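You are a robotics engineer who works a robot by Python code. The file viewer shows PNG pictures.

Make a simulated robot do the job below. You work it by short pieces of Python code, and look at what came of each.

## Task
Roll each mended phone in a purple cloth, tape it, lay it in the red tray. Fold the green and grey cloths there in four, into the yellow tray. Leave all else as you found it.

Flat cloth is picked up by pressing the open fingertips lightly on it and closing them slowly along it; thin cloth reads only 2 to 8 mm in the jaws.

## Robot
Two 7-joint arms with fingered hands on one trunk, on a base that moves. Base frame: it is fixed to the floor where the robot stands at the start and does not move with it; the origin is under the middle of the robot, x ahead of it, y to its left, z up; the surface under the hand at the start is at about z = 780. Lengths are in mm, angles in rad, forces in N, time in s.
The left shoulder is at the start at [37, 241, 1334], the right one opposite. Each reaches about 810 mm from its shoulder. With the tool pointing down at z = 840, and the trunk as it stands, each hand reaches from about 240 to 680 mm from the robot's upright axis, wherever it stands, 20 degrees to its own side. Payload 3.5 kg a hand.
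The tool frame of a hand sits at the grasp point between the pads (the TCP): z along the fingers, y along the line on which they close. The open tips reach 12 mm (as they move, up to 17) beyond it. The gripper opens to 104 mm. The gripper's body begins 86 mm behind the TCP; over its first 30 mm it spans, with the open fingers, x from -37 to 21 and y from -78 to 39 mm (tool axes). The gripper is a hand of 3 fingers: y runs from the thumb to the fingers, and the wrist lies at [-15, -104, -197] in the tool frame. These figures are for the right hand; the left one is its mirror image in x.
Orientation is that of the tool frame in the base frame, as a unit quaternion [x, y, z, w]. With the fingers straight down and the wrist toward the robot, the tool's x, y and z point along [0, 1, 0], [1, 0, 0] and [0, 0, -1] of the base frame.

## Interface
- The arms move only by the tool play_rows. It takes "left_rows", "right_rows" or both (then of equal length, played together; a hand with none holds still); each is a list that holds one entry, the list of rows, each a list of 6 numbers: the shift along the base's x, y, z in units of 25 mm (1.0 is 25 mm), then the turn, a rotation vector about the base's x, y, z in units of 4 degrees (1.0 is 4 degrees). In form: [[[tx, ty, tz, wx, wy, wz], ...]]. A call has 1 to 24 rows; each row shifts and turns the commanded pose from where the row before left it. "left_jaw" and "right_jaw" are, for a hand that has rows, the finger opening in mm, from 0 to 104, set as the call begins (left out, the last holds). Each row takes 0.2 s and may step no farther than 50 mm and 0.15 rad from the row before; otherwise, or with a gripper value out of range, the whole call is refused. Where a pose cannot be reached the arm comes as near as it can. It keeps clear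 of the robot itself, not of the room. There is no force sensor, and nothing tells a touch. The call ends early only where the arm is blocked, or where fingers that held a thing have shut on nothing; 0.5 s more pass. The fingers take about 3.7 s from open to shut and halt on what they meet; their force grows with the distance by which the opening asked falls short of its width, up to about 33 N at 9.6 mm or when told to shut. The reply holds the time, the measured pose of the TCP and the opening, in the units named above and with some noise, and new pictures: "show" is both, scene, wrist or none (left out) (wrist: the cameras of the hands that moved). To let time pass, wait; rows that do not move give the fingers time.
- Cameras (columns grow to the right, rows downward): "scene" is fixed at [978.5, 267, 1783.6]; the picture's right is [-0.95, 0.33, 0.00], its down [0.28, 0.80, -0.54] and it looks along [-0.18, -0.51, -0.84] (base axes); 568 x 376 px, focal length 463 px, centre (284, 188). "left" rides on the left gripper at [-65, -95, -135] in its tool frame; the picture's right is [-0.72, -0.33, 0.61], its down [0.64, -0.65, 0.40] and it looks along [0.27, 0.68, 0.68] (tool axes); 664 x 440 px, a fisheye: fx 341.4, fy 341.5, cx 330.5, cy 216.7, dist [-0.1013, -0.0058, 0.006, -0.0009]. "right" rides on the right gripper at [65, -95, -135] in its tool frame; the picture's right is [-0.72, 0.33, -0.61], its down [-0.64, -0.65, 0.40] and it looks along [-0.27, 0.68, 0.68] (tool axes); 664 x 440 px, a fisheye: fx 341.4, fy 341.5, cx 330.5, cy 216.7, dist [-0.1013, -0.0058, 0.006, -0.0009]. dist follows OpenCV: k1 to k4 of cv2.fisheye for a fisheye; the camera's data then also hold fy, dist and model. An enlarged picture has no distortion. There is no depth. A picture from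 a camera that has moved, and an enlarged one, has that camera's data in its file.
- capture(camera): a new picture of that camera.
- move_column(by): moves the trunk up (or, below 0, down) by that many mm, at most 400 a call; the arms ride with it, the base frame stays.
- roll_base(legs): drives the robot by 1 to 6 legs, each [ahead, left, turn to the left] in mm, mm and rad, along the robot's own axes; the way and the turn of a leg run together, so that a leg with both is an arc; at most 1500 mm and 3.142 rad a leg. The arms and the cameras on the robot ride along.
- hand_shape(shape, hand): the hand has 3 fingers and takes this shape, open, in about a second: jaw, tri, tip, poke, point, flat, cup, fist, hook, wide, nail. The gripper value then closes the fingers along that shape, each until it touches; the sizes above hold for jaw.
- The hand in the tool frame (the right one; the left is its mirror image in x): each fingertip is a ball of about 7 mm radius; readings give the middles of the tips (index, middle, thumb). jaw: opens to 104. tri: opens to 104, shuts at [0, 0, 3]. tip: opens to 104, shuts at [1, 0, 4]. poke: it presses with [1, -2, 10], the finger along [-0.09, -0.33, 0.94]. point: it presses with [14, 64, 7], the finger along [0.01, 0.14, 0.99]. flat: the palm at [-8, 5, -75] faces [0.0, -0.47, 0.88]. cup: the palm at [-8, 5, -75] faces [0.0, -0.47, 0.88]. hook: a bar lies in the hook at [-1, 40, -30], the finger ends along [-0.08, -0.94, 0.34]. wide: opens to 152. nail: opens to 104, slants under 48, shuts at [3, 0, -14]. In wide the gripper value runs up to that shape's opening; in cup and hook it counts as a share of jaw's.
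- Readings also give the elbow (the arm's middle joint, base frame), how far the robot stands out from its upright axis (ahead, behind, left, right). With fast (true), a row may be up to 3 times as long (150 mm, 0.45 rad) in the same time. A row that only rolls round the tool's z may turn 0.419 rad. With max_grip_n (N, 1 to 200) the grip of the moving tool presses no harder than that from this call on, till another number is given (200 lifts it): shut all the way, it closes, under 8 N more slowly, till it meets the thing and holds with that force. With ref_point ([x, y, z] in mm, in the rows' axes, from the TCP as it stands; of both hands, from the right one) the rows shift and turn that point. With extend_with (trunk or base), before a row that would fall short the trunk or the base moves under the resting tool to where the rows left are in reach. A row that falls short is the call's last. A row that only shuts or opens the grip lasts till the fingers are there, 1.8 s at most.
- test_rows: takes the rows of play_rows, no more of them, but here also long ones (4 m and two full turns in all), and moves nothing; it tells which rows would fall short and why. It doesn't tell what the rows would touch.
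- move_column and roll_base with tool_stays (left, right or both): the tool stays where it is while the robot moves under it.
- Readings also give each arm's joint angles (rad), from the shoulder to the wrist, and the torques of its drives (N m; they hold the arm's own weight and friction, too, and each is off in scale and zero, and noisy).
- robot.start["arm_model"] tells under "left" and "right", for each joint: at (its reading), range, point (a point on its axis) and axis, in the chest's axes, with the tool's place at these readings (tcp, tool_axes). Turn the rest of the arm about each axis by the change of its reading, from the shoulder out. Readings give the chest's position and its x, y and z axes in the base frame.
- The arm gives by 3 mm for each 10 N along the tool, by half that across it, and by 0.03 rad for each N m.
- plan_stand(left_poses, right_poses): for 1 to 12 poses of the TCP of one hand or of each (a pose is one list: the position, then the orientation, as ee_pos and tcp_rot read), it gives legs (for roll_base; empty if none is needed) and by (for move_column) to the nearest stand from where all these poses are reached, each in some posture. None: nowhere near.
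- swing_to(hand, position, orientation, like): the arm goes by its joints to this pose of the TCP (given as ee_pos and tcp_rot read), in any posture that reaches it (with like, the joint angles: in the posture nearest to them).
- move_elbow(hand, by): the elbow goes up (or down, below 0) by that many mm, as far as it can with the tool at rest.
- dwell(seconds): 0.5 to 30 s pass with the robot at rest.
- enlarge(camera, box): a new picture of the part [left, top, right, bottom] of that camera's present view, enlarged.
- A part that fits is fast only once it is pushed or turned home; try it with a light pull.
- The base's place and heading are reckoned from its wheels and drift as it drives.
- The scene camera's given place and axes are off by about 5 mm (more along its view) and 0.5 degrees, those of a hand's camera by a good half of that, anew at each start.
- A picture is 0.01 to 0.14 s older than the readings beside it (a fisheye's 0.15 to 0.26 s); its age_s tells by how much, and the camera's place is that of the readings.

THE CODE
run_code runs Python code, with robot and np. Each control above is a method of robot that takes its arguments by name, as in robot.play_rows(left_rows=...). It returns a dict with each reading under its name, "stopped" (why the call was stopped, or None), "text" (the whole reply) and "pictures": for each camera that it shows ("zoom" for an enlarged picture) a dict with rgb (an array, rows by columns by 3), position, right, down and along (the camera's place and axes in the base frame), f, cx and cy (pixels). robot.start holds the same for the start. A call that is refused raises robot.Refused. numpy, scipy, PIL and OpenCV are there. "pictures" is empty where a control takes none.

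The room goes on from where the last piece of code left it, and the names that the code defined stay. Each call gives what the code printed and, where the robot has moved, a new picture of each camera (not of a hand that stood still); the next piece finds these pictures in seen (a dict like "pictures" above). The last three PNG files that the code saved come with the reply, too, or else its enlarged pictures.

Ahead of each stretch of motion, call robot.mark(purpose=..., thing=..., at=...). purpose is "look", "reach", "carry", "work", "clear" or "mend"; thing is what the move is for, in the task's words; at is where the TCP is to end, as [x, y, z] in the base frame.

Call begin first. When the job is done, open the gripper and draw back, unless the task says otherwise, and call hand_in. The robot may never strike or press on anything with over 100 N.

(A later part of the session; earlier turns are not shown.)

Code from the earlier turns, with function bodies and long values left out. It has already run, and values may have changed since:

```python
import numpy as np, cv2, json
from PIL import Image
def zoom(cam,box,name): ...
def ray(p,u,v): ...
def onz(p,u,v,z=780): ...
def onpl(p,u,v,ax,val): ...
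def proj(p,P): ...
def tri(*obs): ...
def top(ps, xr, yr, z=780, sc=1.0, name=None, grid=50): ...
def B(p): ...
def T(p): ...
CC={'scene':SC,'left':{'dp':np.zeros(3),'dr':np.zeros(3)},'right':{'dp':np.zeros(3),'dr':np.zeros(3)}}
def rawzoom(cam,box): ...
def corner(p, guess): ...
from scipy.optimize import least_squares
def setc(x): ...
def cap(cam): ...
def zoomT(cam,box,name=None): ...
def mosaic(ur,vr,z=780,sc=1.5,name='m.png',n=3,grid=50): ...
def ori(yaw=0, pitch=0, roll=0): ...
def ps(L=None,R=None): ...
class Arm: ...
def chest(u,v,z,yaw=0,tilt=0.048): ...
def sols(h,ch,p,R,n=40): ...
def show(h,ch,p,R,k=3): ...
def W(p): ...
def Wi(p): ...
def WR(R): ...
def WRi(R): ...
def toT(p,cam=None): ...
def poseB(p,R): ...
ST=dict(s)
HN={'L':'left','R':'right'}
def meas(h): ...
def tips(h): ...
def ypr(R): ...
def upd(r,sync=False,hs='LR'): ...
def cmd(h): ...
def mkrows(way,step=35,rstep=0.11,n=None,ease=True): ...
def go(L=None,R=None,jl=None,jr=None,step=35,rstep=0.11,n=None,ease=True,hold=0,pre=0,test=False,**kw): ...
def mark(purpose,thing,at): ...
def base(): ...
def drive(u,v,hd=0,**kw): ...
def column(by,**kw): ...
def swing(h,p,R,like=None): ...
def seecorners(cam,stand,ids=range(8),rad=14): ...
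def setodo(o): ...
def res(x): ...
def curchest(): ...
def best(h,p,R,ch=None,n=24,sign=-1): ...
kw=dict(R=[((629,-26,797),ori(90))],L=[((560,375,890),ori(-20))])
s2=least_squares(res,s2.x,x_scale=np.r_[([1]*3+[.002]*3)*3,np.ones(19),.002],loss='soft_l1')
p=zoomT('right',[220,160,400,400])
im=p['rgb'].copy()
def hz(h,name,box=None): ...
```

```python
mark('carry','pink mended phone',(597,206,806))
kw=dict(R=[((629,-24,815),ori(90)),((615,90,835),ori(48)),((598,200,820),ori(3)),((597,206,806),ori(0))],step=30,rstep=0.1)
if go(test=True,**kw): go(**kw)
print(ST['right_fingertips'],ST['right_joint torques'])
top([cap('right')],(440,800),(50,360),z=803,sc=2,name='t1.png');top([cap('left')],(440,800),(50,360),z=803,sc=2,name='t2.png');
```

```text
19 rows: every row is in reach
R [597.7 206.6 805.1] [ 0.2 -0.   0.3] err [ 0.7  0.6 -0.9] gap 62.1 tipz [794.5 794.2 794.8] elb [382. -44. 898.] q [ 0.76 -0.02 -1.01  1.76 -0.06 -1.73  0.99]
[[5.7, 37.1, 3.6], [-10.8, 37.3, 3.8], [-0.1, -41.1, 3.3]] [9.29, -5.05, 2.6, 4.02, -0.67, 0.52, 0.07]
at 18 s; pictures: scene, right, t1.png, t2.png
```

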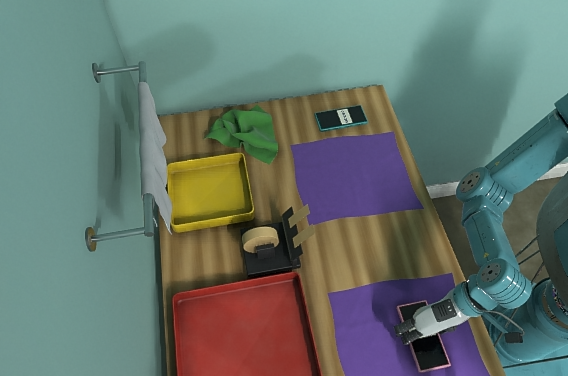

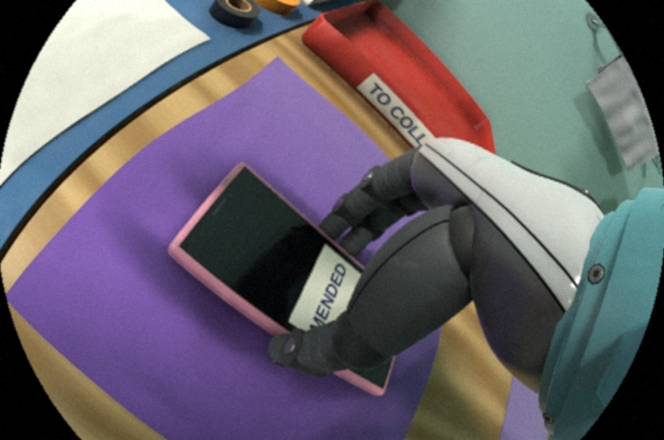

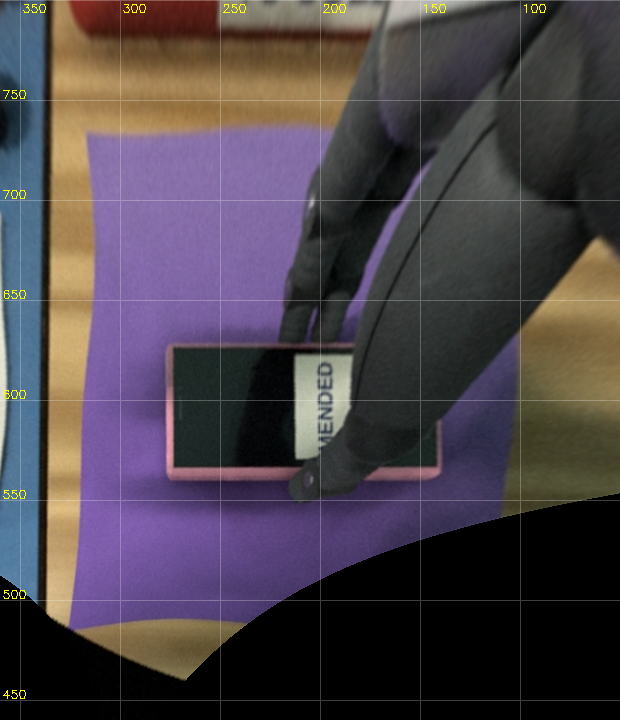

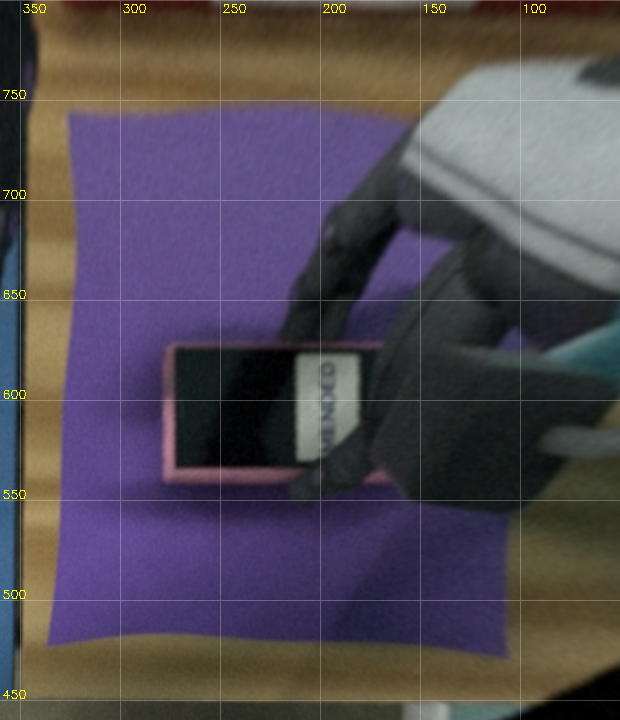

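```python
mark('carry','pink mended phone',(597,205,794))
go(R=[((597,205,794.3),ori(0))],n=3); print(ST['right_joint torques'])
mark('clear','pink mended phone',(597,205,864))
go(R=[(None,None)],n=1,jr=78)
column(70)
for h,p,y in(('R',(498,104,792),8),('L',(504,314,792),-8)): best(h,p,ori(y))
top([cap('left')],(440,800),(50,360),z=781,sc=2,name='t2.png');
```

```text
R [597.  205.2 792.9] [ 0.2 -0.   0.3] err [ 0.   0.2 -1.4] gap 62.1 tipz [782.3 782.  782.6] elb [379. -48. 894.] q [ 0.74 -0.01 -1.02  1.74 -0.07 -1.7   1.  ]
[9.4, -5.16, 2.7, 4.11, -0.74, 0.49, 0.08]
R [597.  205.2 793. ] [ 0.2 -0.   0.3] err [ 0.   0.2 -1.3] gap 78.3 tipz [781.5 782.3 783.4] elb [379. -48. 894.] q [ 0.74 -0.01 -1.02  1.74 -0.07 -1.7   1.  ]
L [561.3 373.7 957.6] [-20.1  -0.1   0.2] err [0. 0. 0.] gap 29.4 tipz [946.7 945.9 947.4] elb [ 309.  610. 1021.] q [ 0.56  0.78 -0.44  2.31  0.73 -1.57  0.52]
R [597.5 205.5 862.5] [ 0.2 -0.1  0.2] err [0. 0. 0.] gap 78.0 tipz [850.9 851.8 853.3] elb [369. -47. 975.] q [ 0.74 -0.01 -1.01  1.66 -0.02 -1.65  1.  ]
chest [ 166.  168. 1214.] [0.9816, -0.1477, -0.1211] [-309.0, 445.0]
R (498, 104, 792) [ 8. -0.  0.] (np.float64(0.42), array([ 0.18,  0.26, -0.8 ,  2.09, -0.19, -1.44,  0.7 ]), array([ 221., -131.,  917.]))
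L (504, 314, 792) [-8. -0.  0.] (np.float64(0.32), array([ 0.61,  0.8 , -1.26,  2.2 ,  0.1 , -1.31,  1.23]), array([ 306.,  605., 1014.]))
at 22 s; pictures: scene, right, left, t2.png
```

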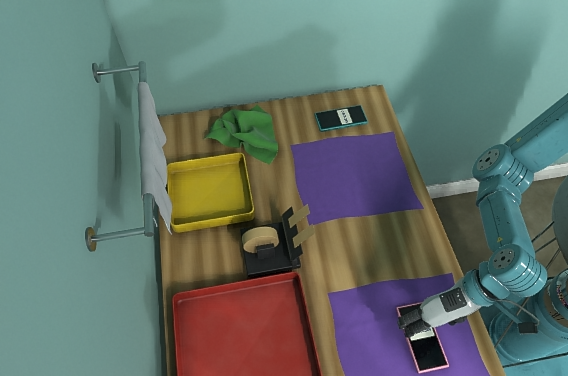

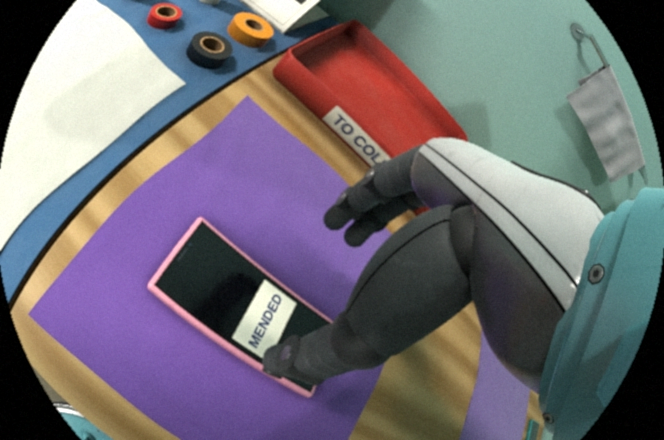

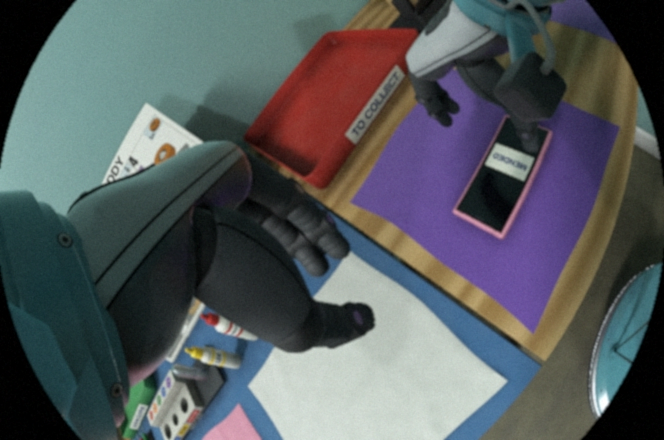

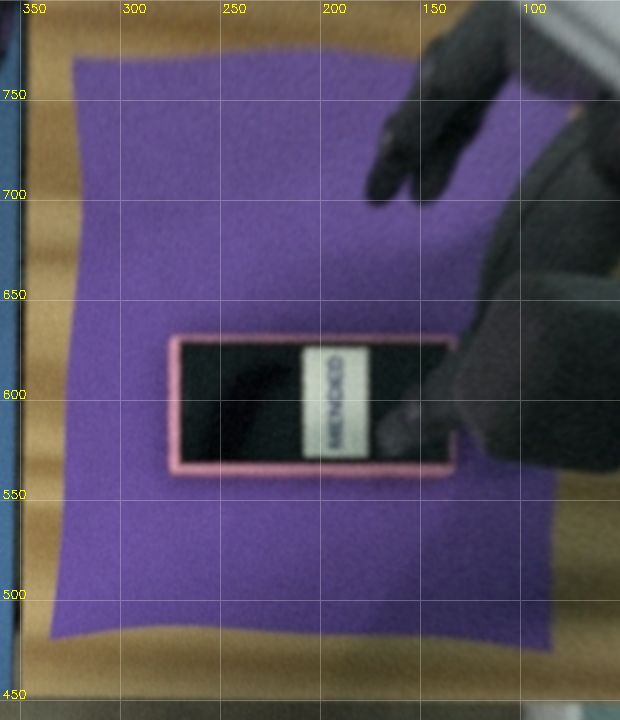

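```python
mark('reach','near edge of the purple cloth',(504,106,792))
kw=dict(R=[((510,110,820),ori(5)),((504,106,798),ori(5))],L=[((516,316,825),ori(-5)),((511,312,798),ori(-5))])
if go(test=True,**kw):
    go(jr=28,jl=28,hold=1,**kw); print(ST['right_joint torques'],ST['left_joint torques'])
    go(R=[((504,106,792),None)],L=[((511,312,792),None)],n=2); print(ST['right_joint torques'],ST['left_joint torques'])
print(tips('R'),tips('L'))
hz('R','t1.png');hz('L','t2.png');
```

```text
7 rows: every row is in reach
L [509.8 311.9 798.9] [-5.  -0.2  0.1] err [-1.2 -0.1  0.9] gap 27.9 tipz [787.5 787.4 789.3] elb [237. 552. 950.] q [ 0.22  0.56 -0.76  2.19  0.01 -1.4   0.84]
R [503.5 105.8 798.8] [5.1 0.3 0. ] err [-0.5 -0.2  0.8] gap 27.0 tipz [787.9 788.3 788.4] elb [ 284. -168.  943.] q [ 0.44  0.4  -1.07  2.08 -0.08 -1.52  1.03]
[5.82, -1.24, 2.84, 3.72, -0.61, 0.37, 0.08] [5.03, 3.93, 4.23, 3.57, -0.51, 0.27, -0.01]
L [509.8 312.3 792.7] [-5.  -0.2  0.1] err [-1.2  0.3  0.7] gap 27.9 tipz [781.3 781.2 783.1] elb [235. 552. 949.] q [ 0.22  0.56 -0.76  2.18  0.   -1.38  0.84]
R [503.7 105.6 792.8] [5.1 0.3 0. ] err [-0.3 -0.4  0.8] gap 27.6 tipz [781.9 782.3 782.4] elb [ 283. -169.  942.] q [ 0.43  0.4  -1.07  2.07 -0.09 -1.51  1.03]
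[5.99, -1.2, 2.7, 3.78, -0.46, 0.2, 0.06] [4.31, 3.57, 4.11, 3.02, -0.71, 0.37, 0.06]
[[523.6684 113.6127 788.9175]
 [525.5155  96.1073 789.3166]
 [482.5271 103.1475 789.3795]] [[530.0377 304.32   788.3191]
 [531.7206 322.3423 788.1639]
 [488.1485 314.2192 790.068 ]]
at 25 s; pictures: scene, right, left, t1.png, t2.png
```

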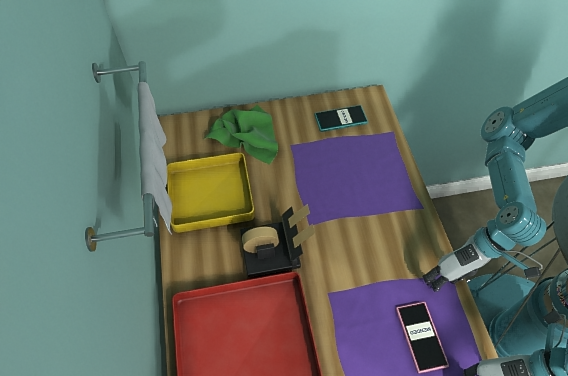

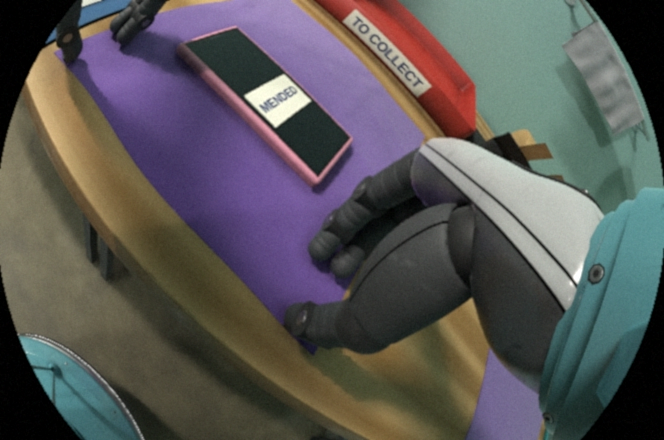

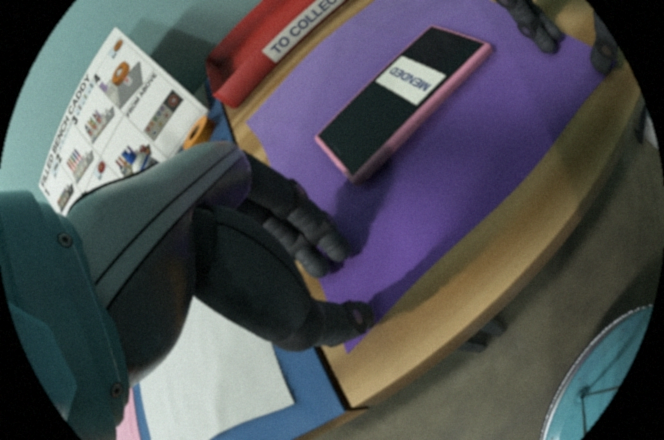

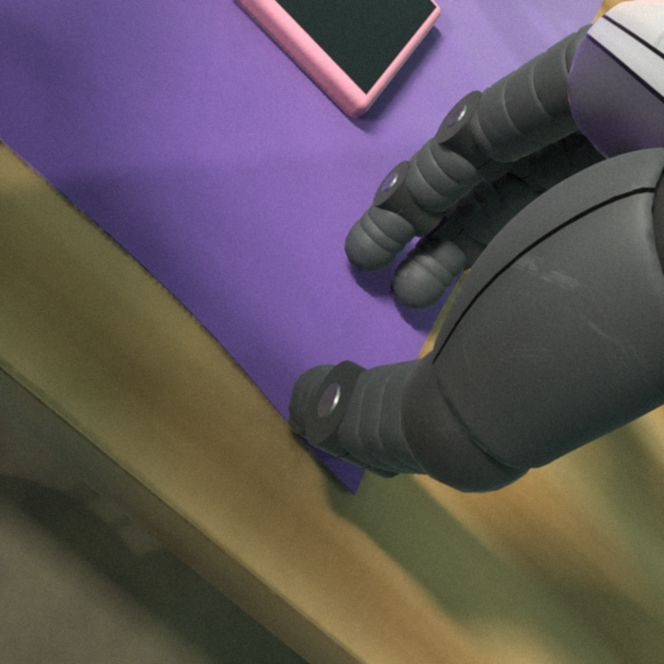

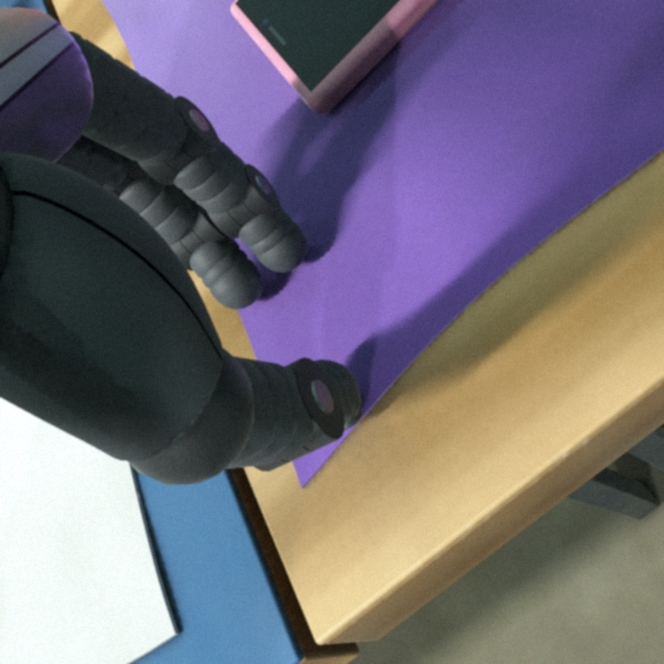

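```python
mark('reach','near edge of the purple cloth',(504,106,790))
go(R=[((504,106,789.3),None)],L=[((511,312,789.7),ori(-5,0.7))],n=1); print(ST['right_joint torques'],ST['left_joint torques'])
print(ST['right_fingertips'],ST['left_fingertips'])
hz('R','t1.png');hz('L','t2.png');
```

```text
L [509.9 312.1 792.3] [-5.   0.6 -0. ] err [-1.1  0.1  2.6] gap 27.9 tipz [781.2 781.  782.4] elb [233. 553. 949.] q [ 0.21  0.56 -0.76  2.18 -0.01 -1.36  0.85]
R [503.7 105.9 792.4] [5.1 0.2 0.1] err [-0.3 -0.1  3.1] gap 27.9 tipz [781.5 781.9 782. ] elb [ 283. -169.  942.] q [ 0.43  0.4  -1.07  2.06 -0.09 -1.5   1.03]
[5.03, -1.26, 1.76, 2.25, -0.15, 0.1, -0.02] [4.02, 3.92, 3.43, 3.13, -0.56, 0.29, 0.05]
[[6.2, 20.6, 4.0], [-11.4, 20.9, 3.6], [-0.6, -21.3, 3.3]] [[-6.2, 20.9, 4.3], [11.9, 21.0, 4.5], [0.0, -21.7, 2.7]]
at 25 s; pictures: scene, t1.png, t2.png
```

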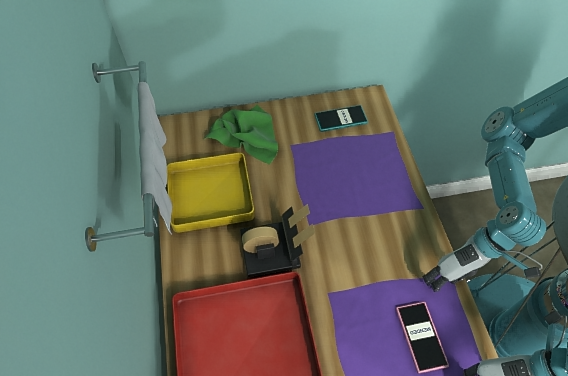

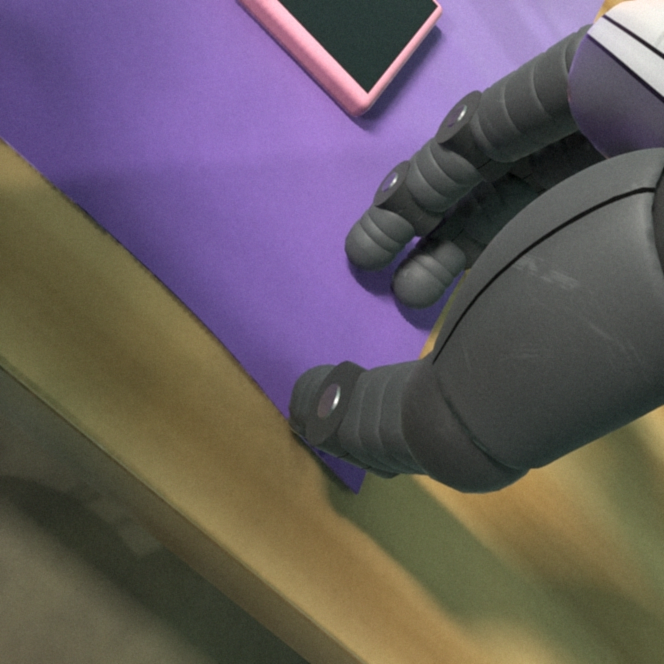

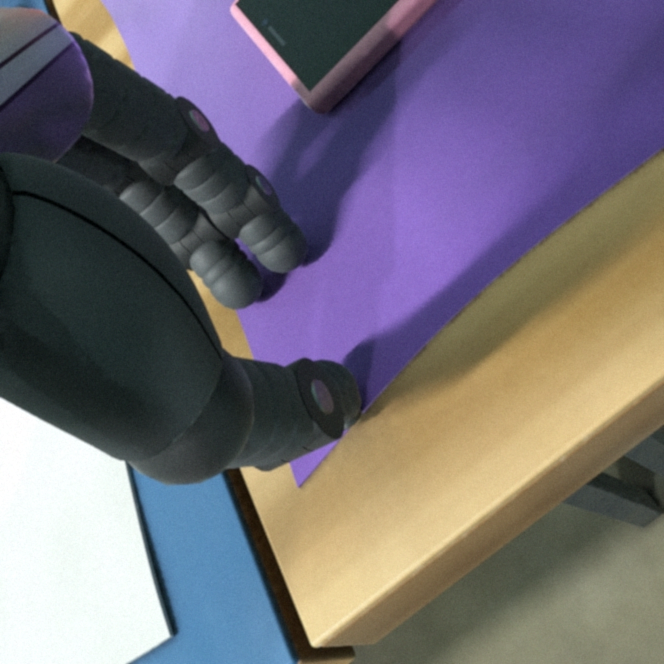

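```python
mark('work','near edge of the purple cloth',(517,107,790))
go(R=[((517,107,790),None)],L=[((524,311,790),None)],n=5,ease=False,hold=2,jl=0,jr=0,max_grip_n=25)
print(ST['right_fingertips'],ST['left_fingertips'])
hz('R','t1.png');hz('L','t2.png');
```

```text
L [522.9 310.7 793.1] [-5.   0.5  0.1] err [-1.1 -0.3  3.1] gap 0.0 tipz [782.3 781.9 781.6] elb [242. 548. 948.] q [ 0.24  0.55 -0.75  2.14  0.01 -1.36  0.83]
R [516.4 107.3 792.7] [5.1 0.2 0.1] err [-0.6  0.3  2.7] gap 0.0 tipz [781.5 782.9 782.8] elb [ 290. -164.  943.] q [ 0.45  0.39 -1.05  2.03 -0.07 -1.49  1.02]
[[8.3, 1.6, 4.2], [-11.4, 0.8, 2.8], [-0.2, -6.7, 2.9]] [[-8.0, 2.4, 3.8], [11.9, 0.6, 4.2], [0.5, -7.6, 4.4]]
at 28 s; pictures: scene, right, left, t1.png, t2.png
```

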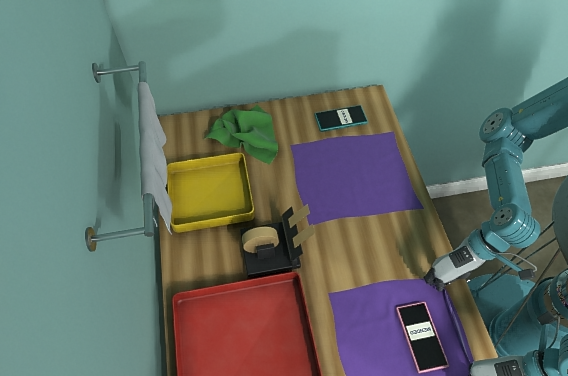

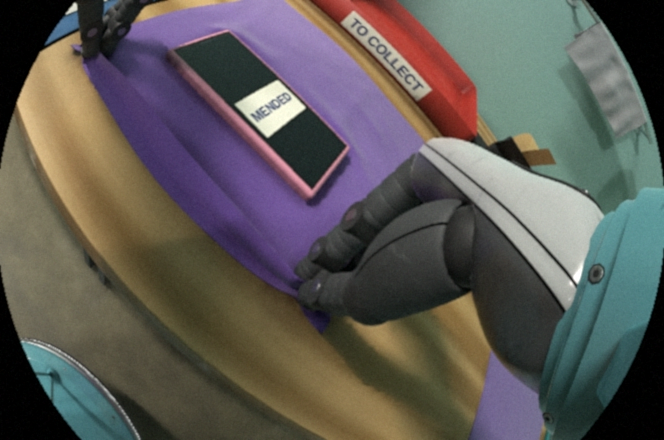

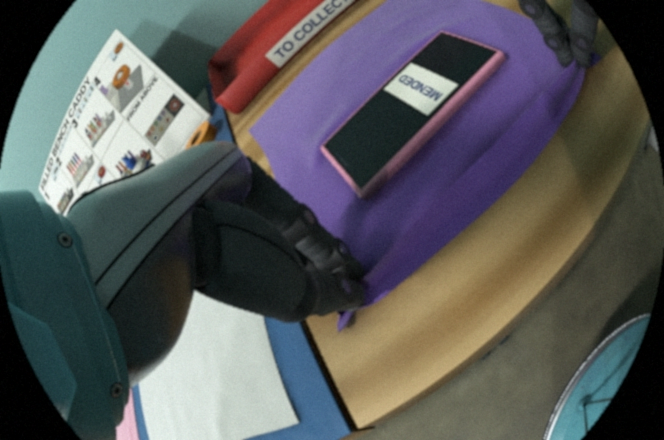

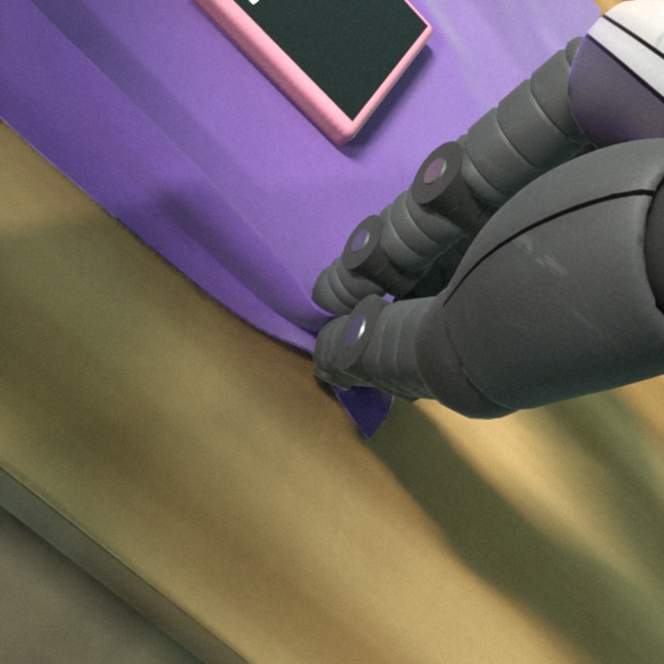

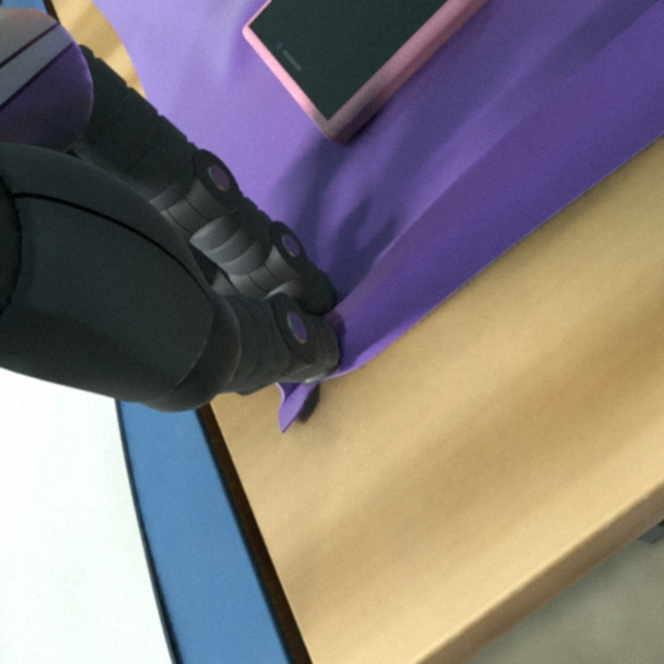

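```python
mark('work','purple cloth round the pink phone',(568,107,836))
go(R=[((519,107,803),None),((535,107,826),ori(5,-4)),((568,107,836),ori(5,-12))],L=[((526,311,803),None),((540,311,823),ori(-5,-4)),((568,311,832),ori(-5,-12))],step=10)
hz('R','t1.png',[100,20,440,400]);hz('L','t2.png',[224,20,564,400]); zoomT('scene',[320,255,500,376],'t3.png');
```

```text
L [567.  310.8 833.7] [ -5.3 -12.   -0.2] err [-1.  -0.2  1.7] gap 0.0 tipz [821.9 822.5 824. ] elb [319. 521. 964.] q [ 0.52  0.44 -0.68  1.98  0.35 -1.63  0.7 ]
R [567.8 107.4 837.1] [  5.1 -11.9   0.2] err [-0.2  0.4  1.1] gap 0.0 tipz [826.1 825.2 829. ] elb [ 352. -130.  968.] q [ 0.66  0.26 -0.88  1.85  0.28 -1.67  0.84]
at 30 s; pictures: scene, right, left, t1.png, t2.png, t3.png
```

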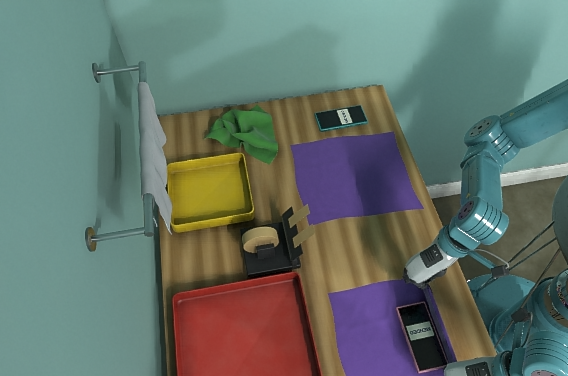

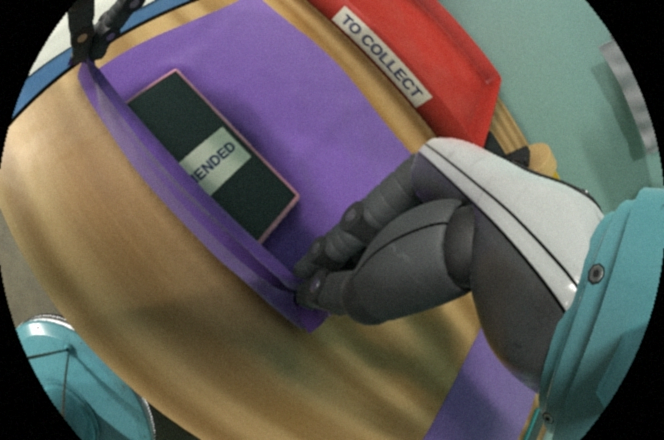

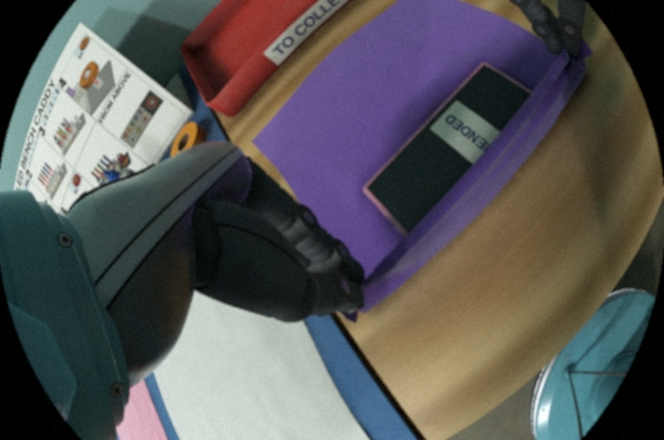

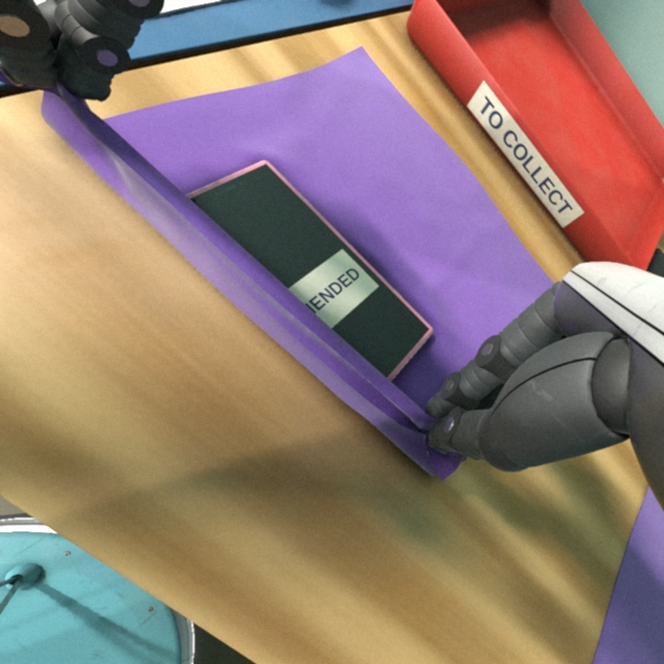

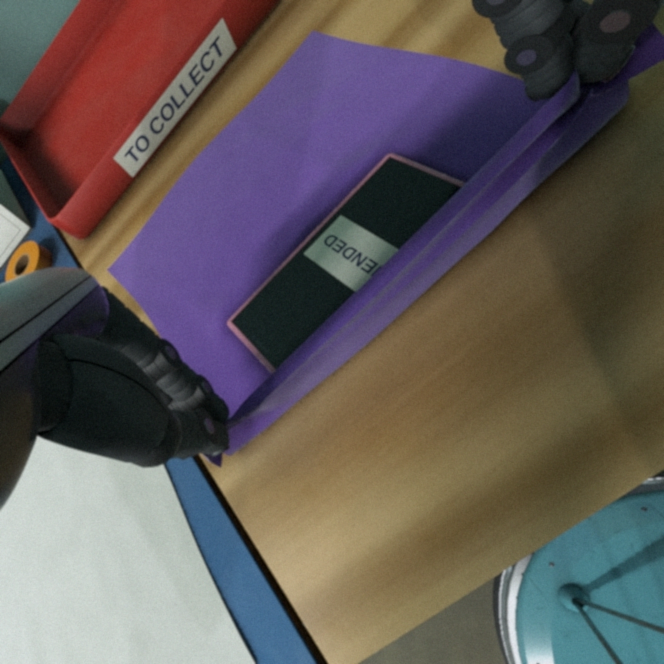

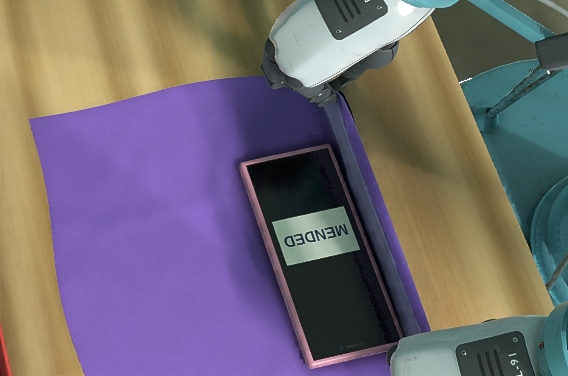

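```python
mark('work','purple cloth round the pink phone',(608,105,803))
kw=dict(R=[((594,106,824),ori(5,-22)),((608,105,803),ori(5,-28))],L=[((591,312,822),ori(-5,-22)),((603,313,803),ori(-5,-28))],step=10)
if go(test=True,**kw): go(**kw)
hz('R','t1.png',[100,20,440,400]);hz('L','t2.png',[224,20,564,400]); zoomT('scene',[320,255,500,376],'t3.png');
```

```text
7 rows: every row is in reach
L [602.3 312.2 804.7] [ -5.3 -27.9  -0. ] err [-0.7 -0.8  1.7] gap 0.0 tipz [793.  794.  797.4] elb [374. 480. 984.] q [ 0.73  0.3  -0.68  1.51  0.52 -1.68  0.54]
R [607.9 106.  803.5] [  4.8 -28.   -0.1] err [-0.1  1.   0.5] gap 0.0 tipz [792.2 791.4 797.1] elb [ 402.  -95. 1004.] q [ 0.87  0.14 -0.89  1.32  0.54 -1.61  0.7 ]
at 32 s; pictures: scene, right, left, t1.png, t2.png, t3.png
```

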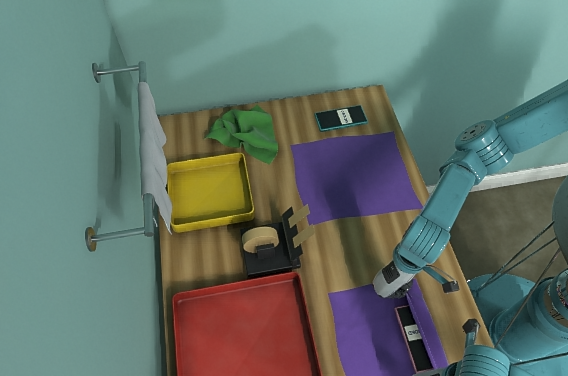

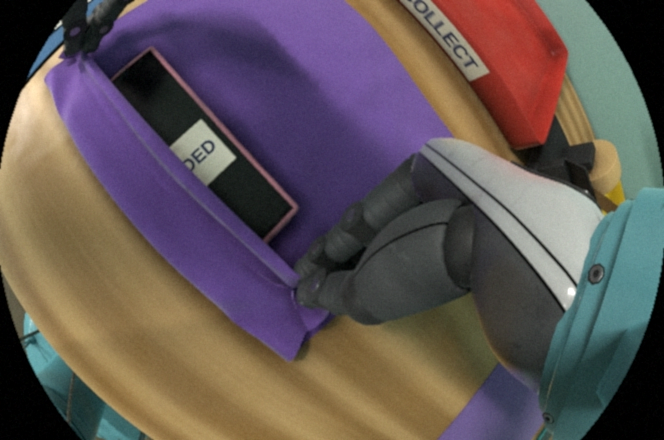

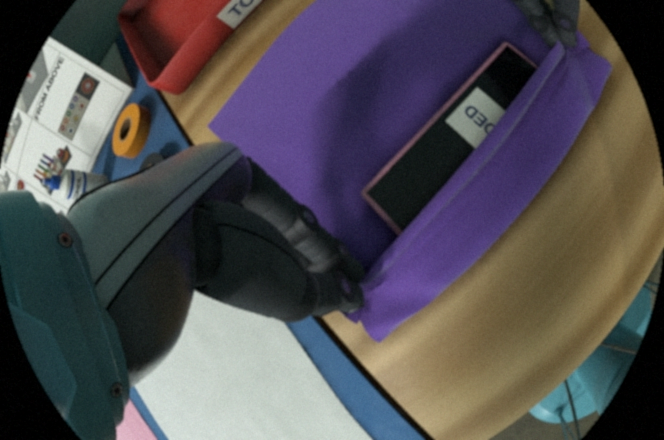

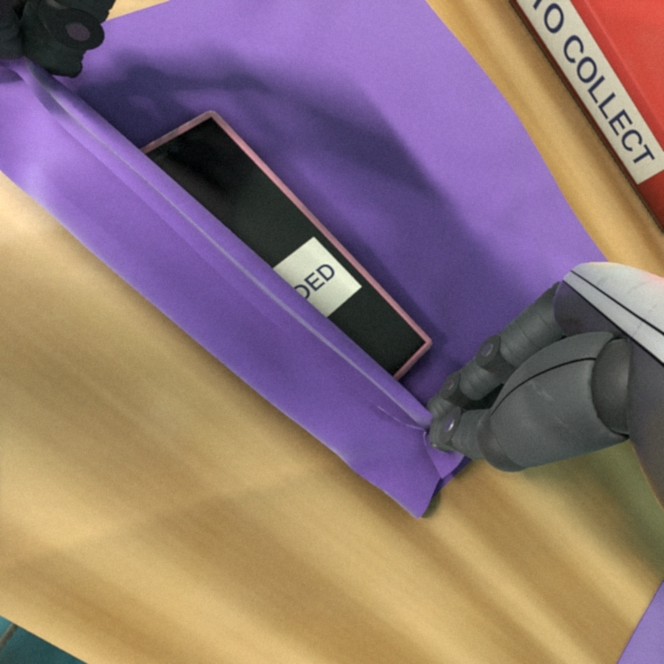

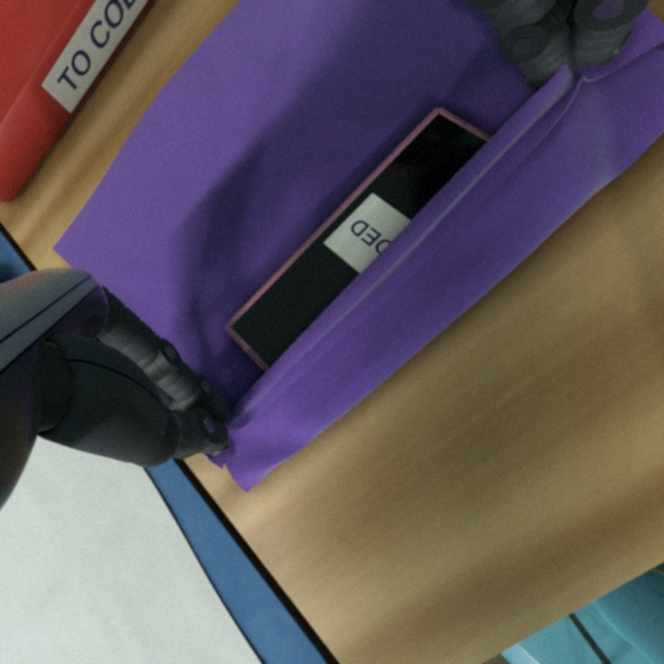

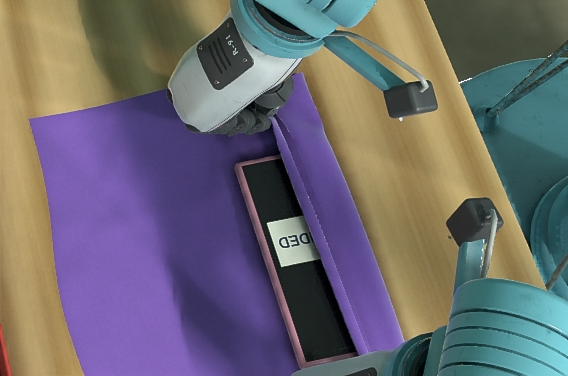

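```python
mark('clear','purple cloth round the pink phone',(640,105,822))
kw=dict(R=[((617,105,803),ori(5,-22)),((636,105,805),ori(5,-12)),((645,105,830),ori(5,-5))],L=[((612,313,803),ori(-5,-22)),((631,313,805),ori(-5,-12)),((640,313,830),ori(-5,-5))],step=8)
go(jl=14,jr=14,pre=2,**kw)
hz('R','t1.png',[100,20,440,400]);hz('L','t2.png',[224,20,564,400]); zoomT('scene',[320,255,500,376],'t3.png');
```

```text
L [639.3 313.1 831.6] [-5.  -5.1 -0.1] err [-0.7  0.1  1.6] gap 14.4 tipz [818.6 819.3 822.6] elb [344. 507. 972.] q [ 0.61  0.4  -0.67  1.76  0.3  -1.44  0.62]
R [645.2 104.7 830.7] [ 5.1 -4.8  0.1] err [ 0.2 -0.3  0.7] gap 15.0 tipz [818.7 818.8 821.6] elb [ 380. -129.  989.] q [ 0.79  0.26 -0.92  1.61  0.27 -1.43  0.82]
at 35 s; pictures: scene, right, left, t1.png, t2.png, t3.png
```

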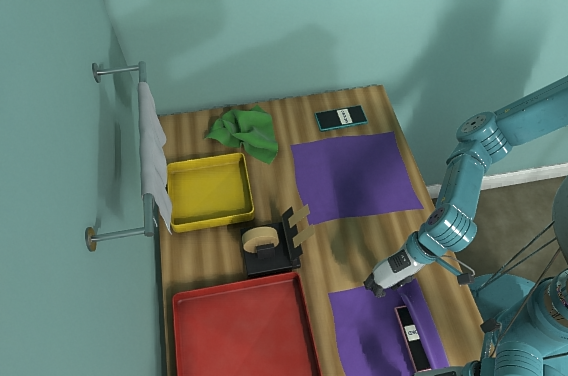

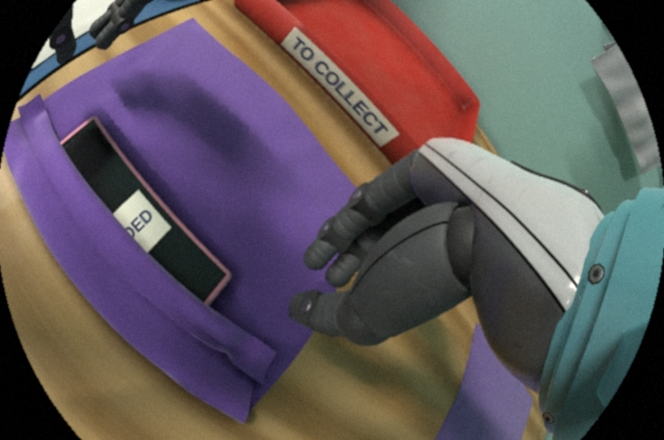

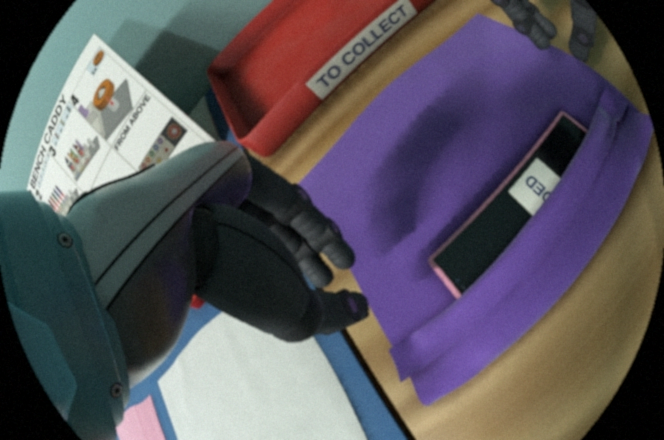

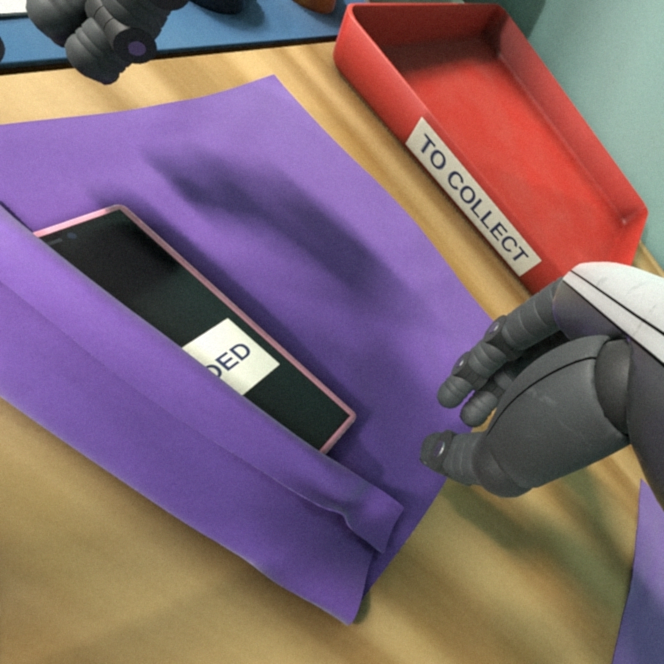

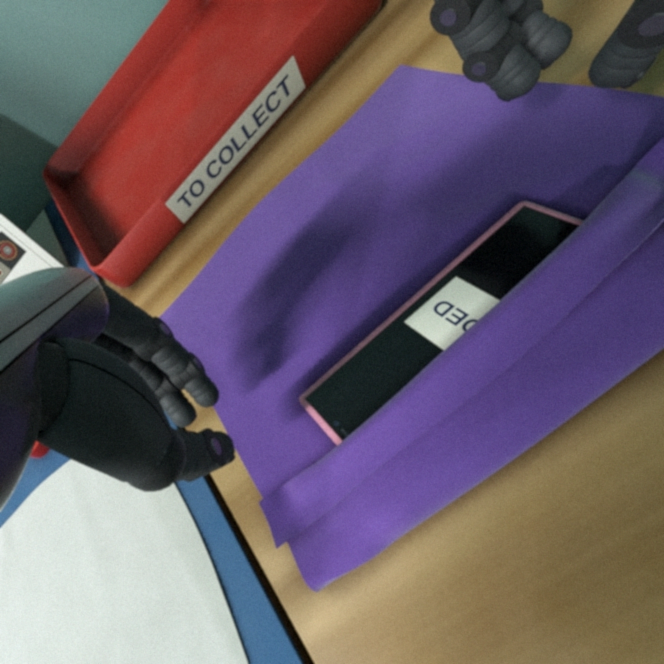

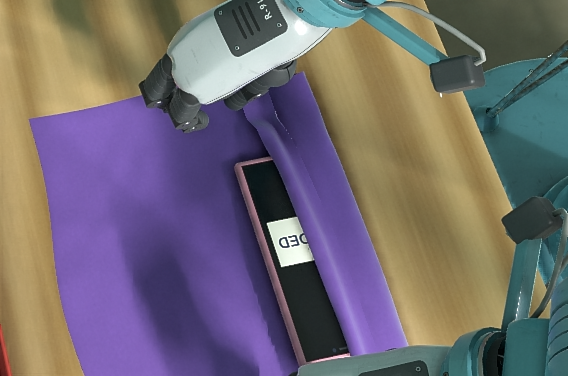

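```python
M=mosaic((500,800),(40,360),z=785,sc=2.5,name='t1.png',n=5,grid=20)
top([cap('left')],(500,700),(200,360),z=785,sc=4,name='t2.png',grid=20);top([cap('right')],(500,700),(60,220),z=785,sc=4,name='t3.png',grid=20);
```

```text
at 35 s; pictures: t1.png, t2.png, t3.png
```

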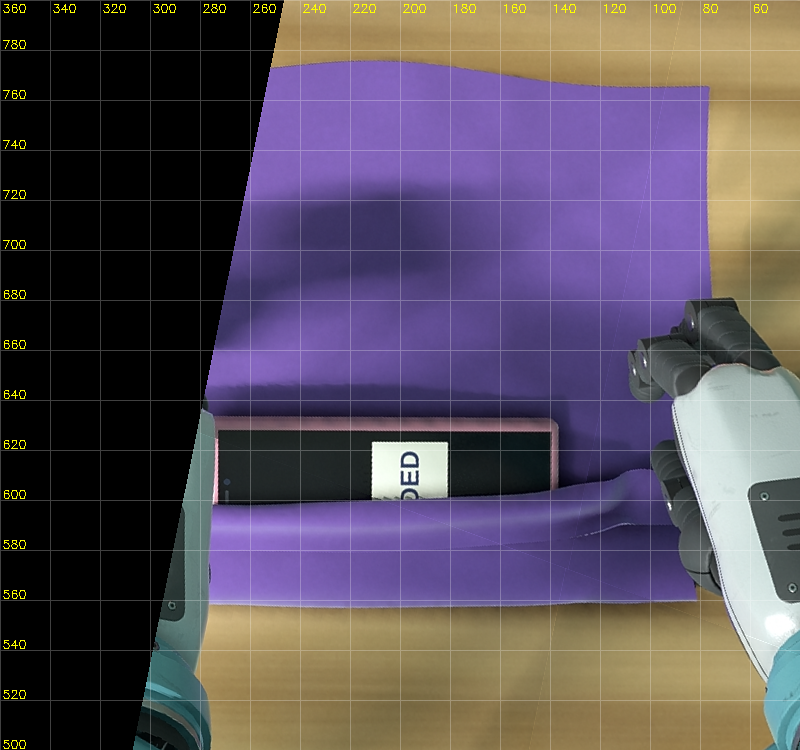

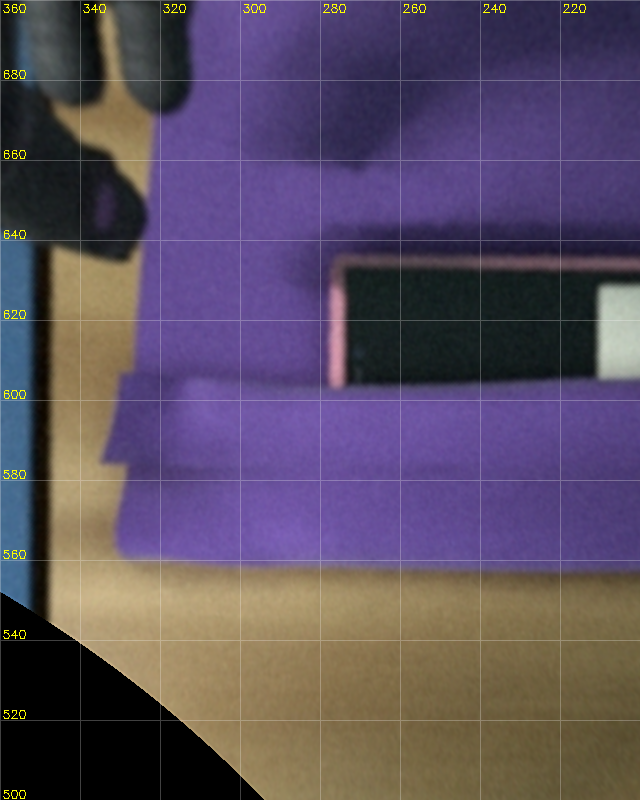

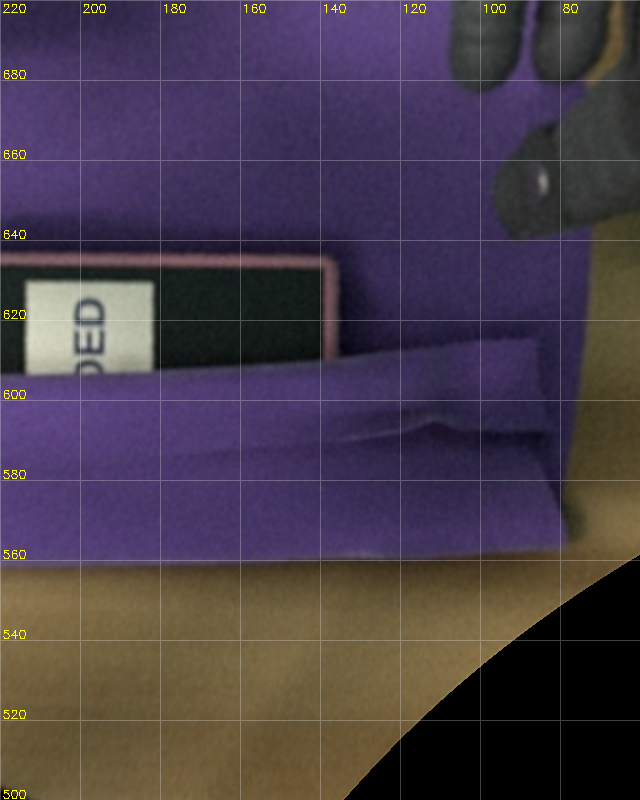

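```python
mark('reach','fold of the purple cloth',(566,113,791))
kw=dict(R=[((590,110,826),ori(5,2)),((567,113,812),ori(5,4)),((567,113,791),ori(5,4))],L=[((588,305,826),ori(-5,2)),((566,300,812),ori(-5,4)),((566,300,790.8),ori(-5,5))],step=14)
if go(test=True,**kw): go(jl=18,jr=18,**kw)
print(tips('R'),tips('L'),ST['right_joint torques'],ST['left_joint torques'])
hz('R','t1.png');hz('L','t2.png');
```

```text
9 rows: every row is in reach
L [564.8 299.9 793.7] [-4.9  4.8 -0.2] err [-1.2 -0.1  2.9] gap 18.0 tipz [784.6 784.4 782.7] elb [260. 532. 946.] q [ 0.31  0.49 -0.76  2.02 -0.03 -1.27  0.82]
R [567.1 113.2 793.4] [ 5.1  4.  -0.1] err [0.1 0.2 2.4] gap 18.0 tipz [783.3 783.2 782.1] elb [ 316. -155.  953.] q [ 0.55  0.35 -1.06  1.88 -0.06 -1.38  1.03]
[[582.061  121.0225 790.2552]
 [583.9063 103.6172 790.2187]
 [550.6827 110.3165 789.1391]] [[580.0554 291.8352 791.5568]
 [581.7182 309.7582 791.408 ]
 [548.1827 302.3221 789.6736]] [6.41, -1.01, 2.63, 2.78, -0.25, 0.19, 0.01] [5.26, 2.02, 3.56, 3.07, -0.16, 0.23, -0.01]
at 37 s; pictures: scene, right, left, t1.png, t2.png
```

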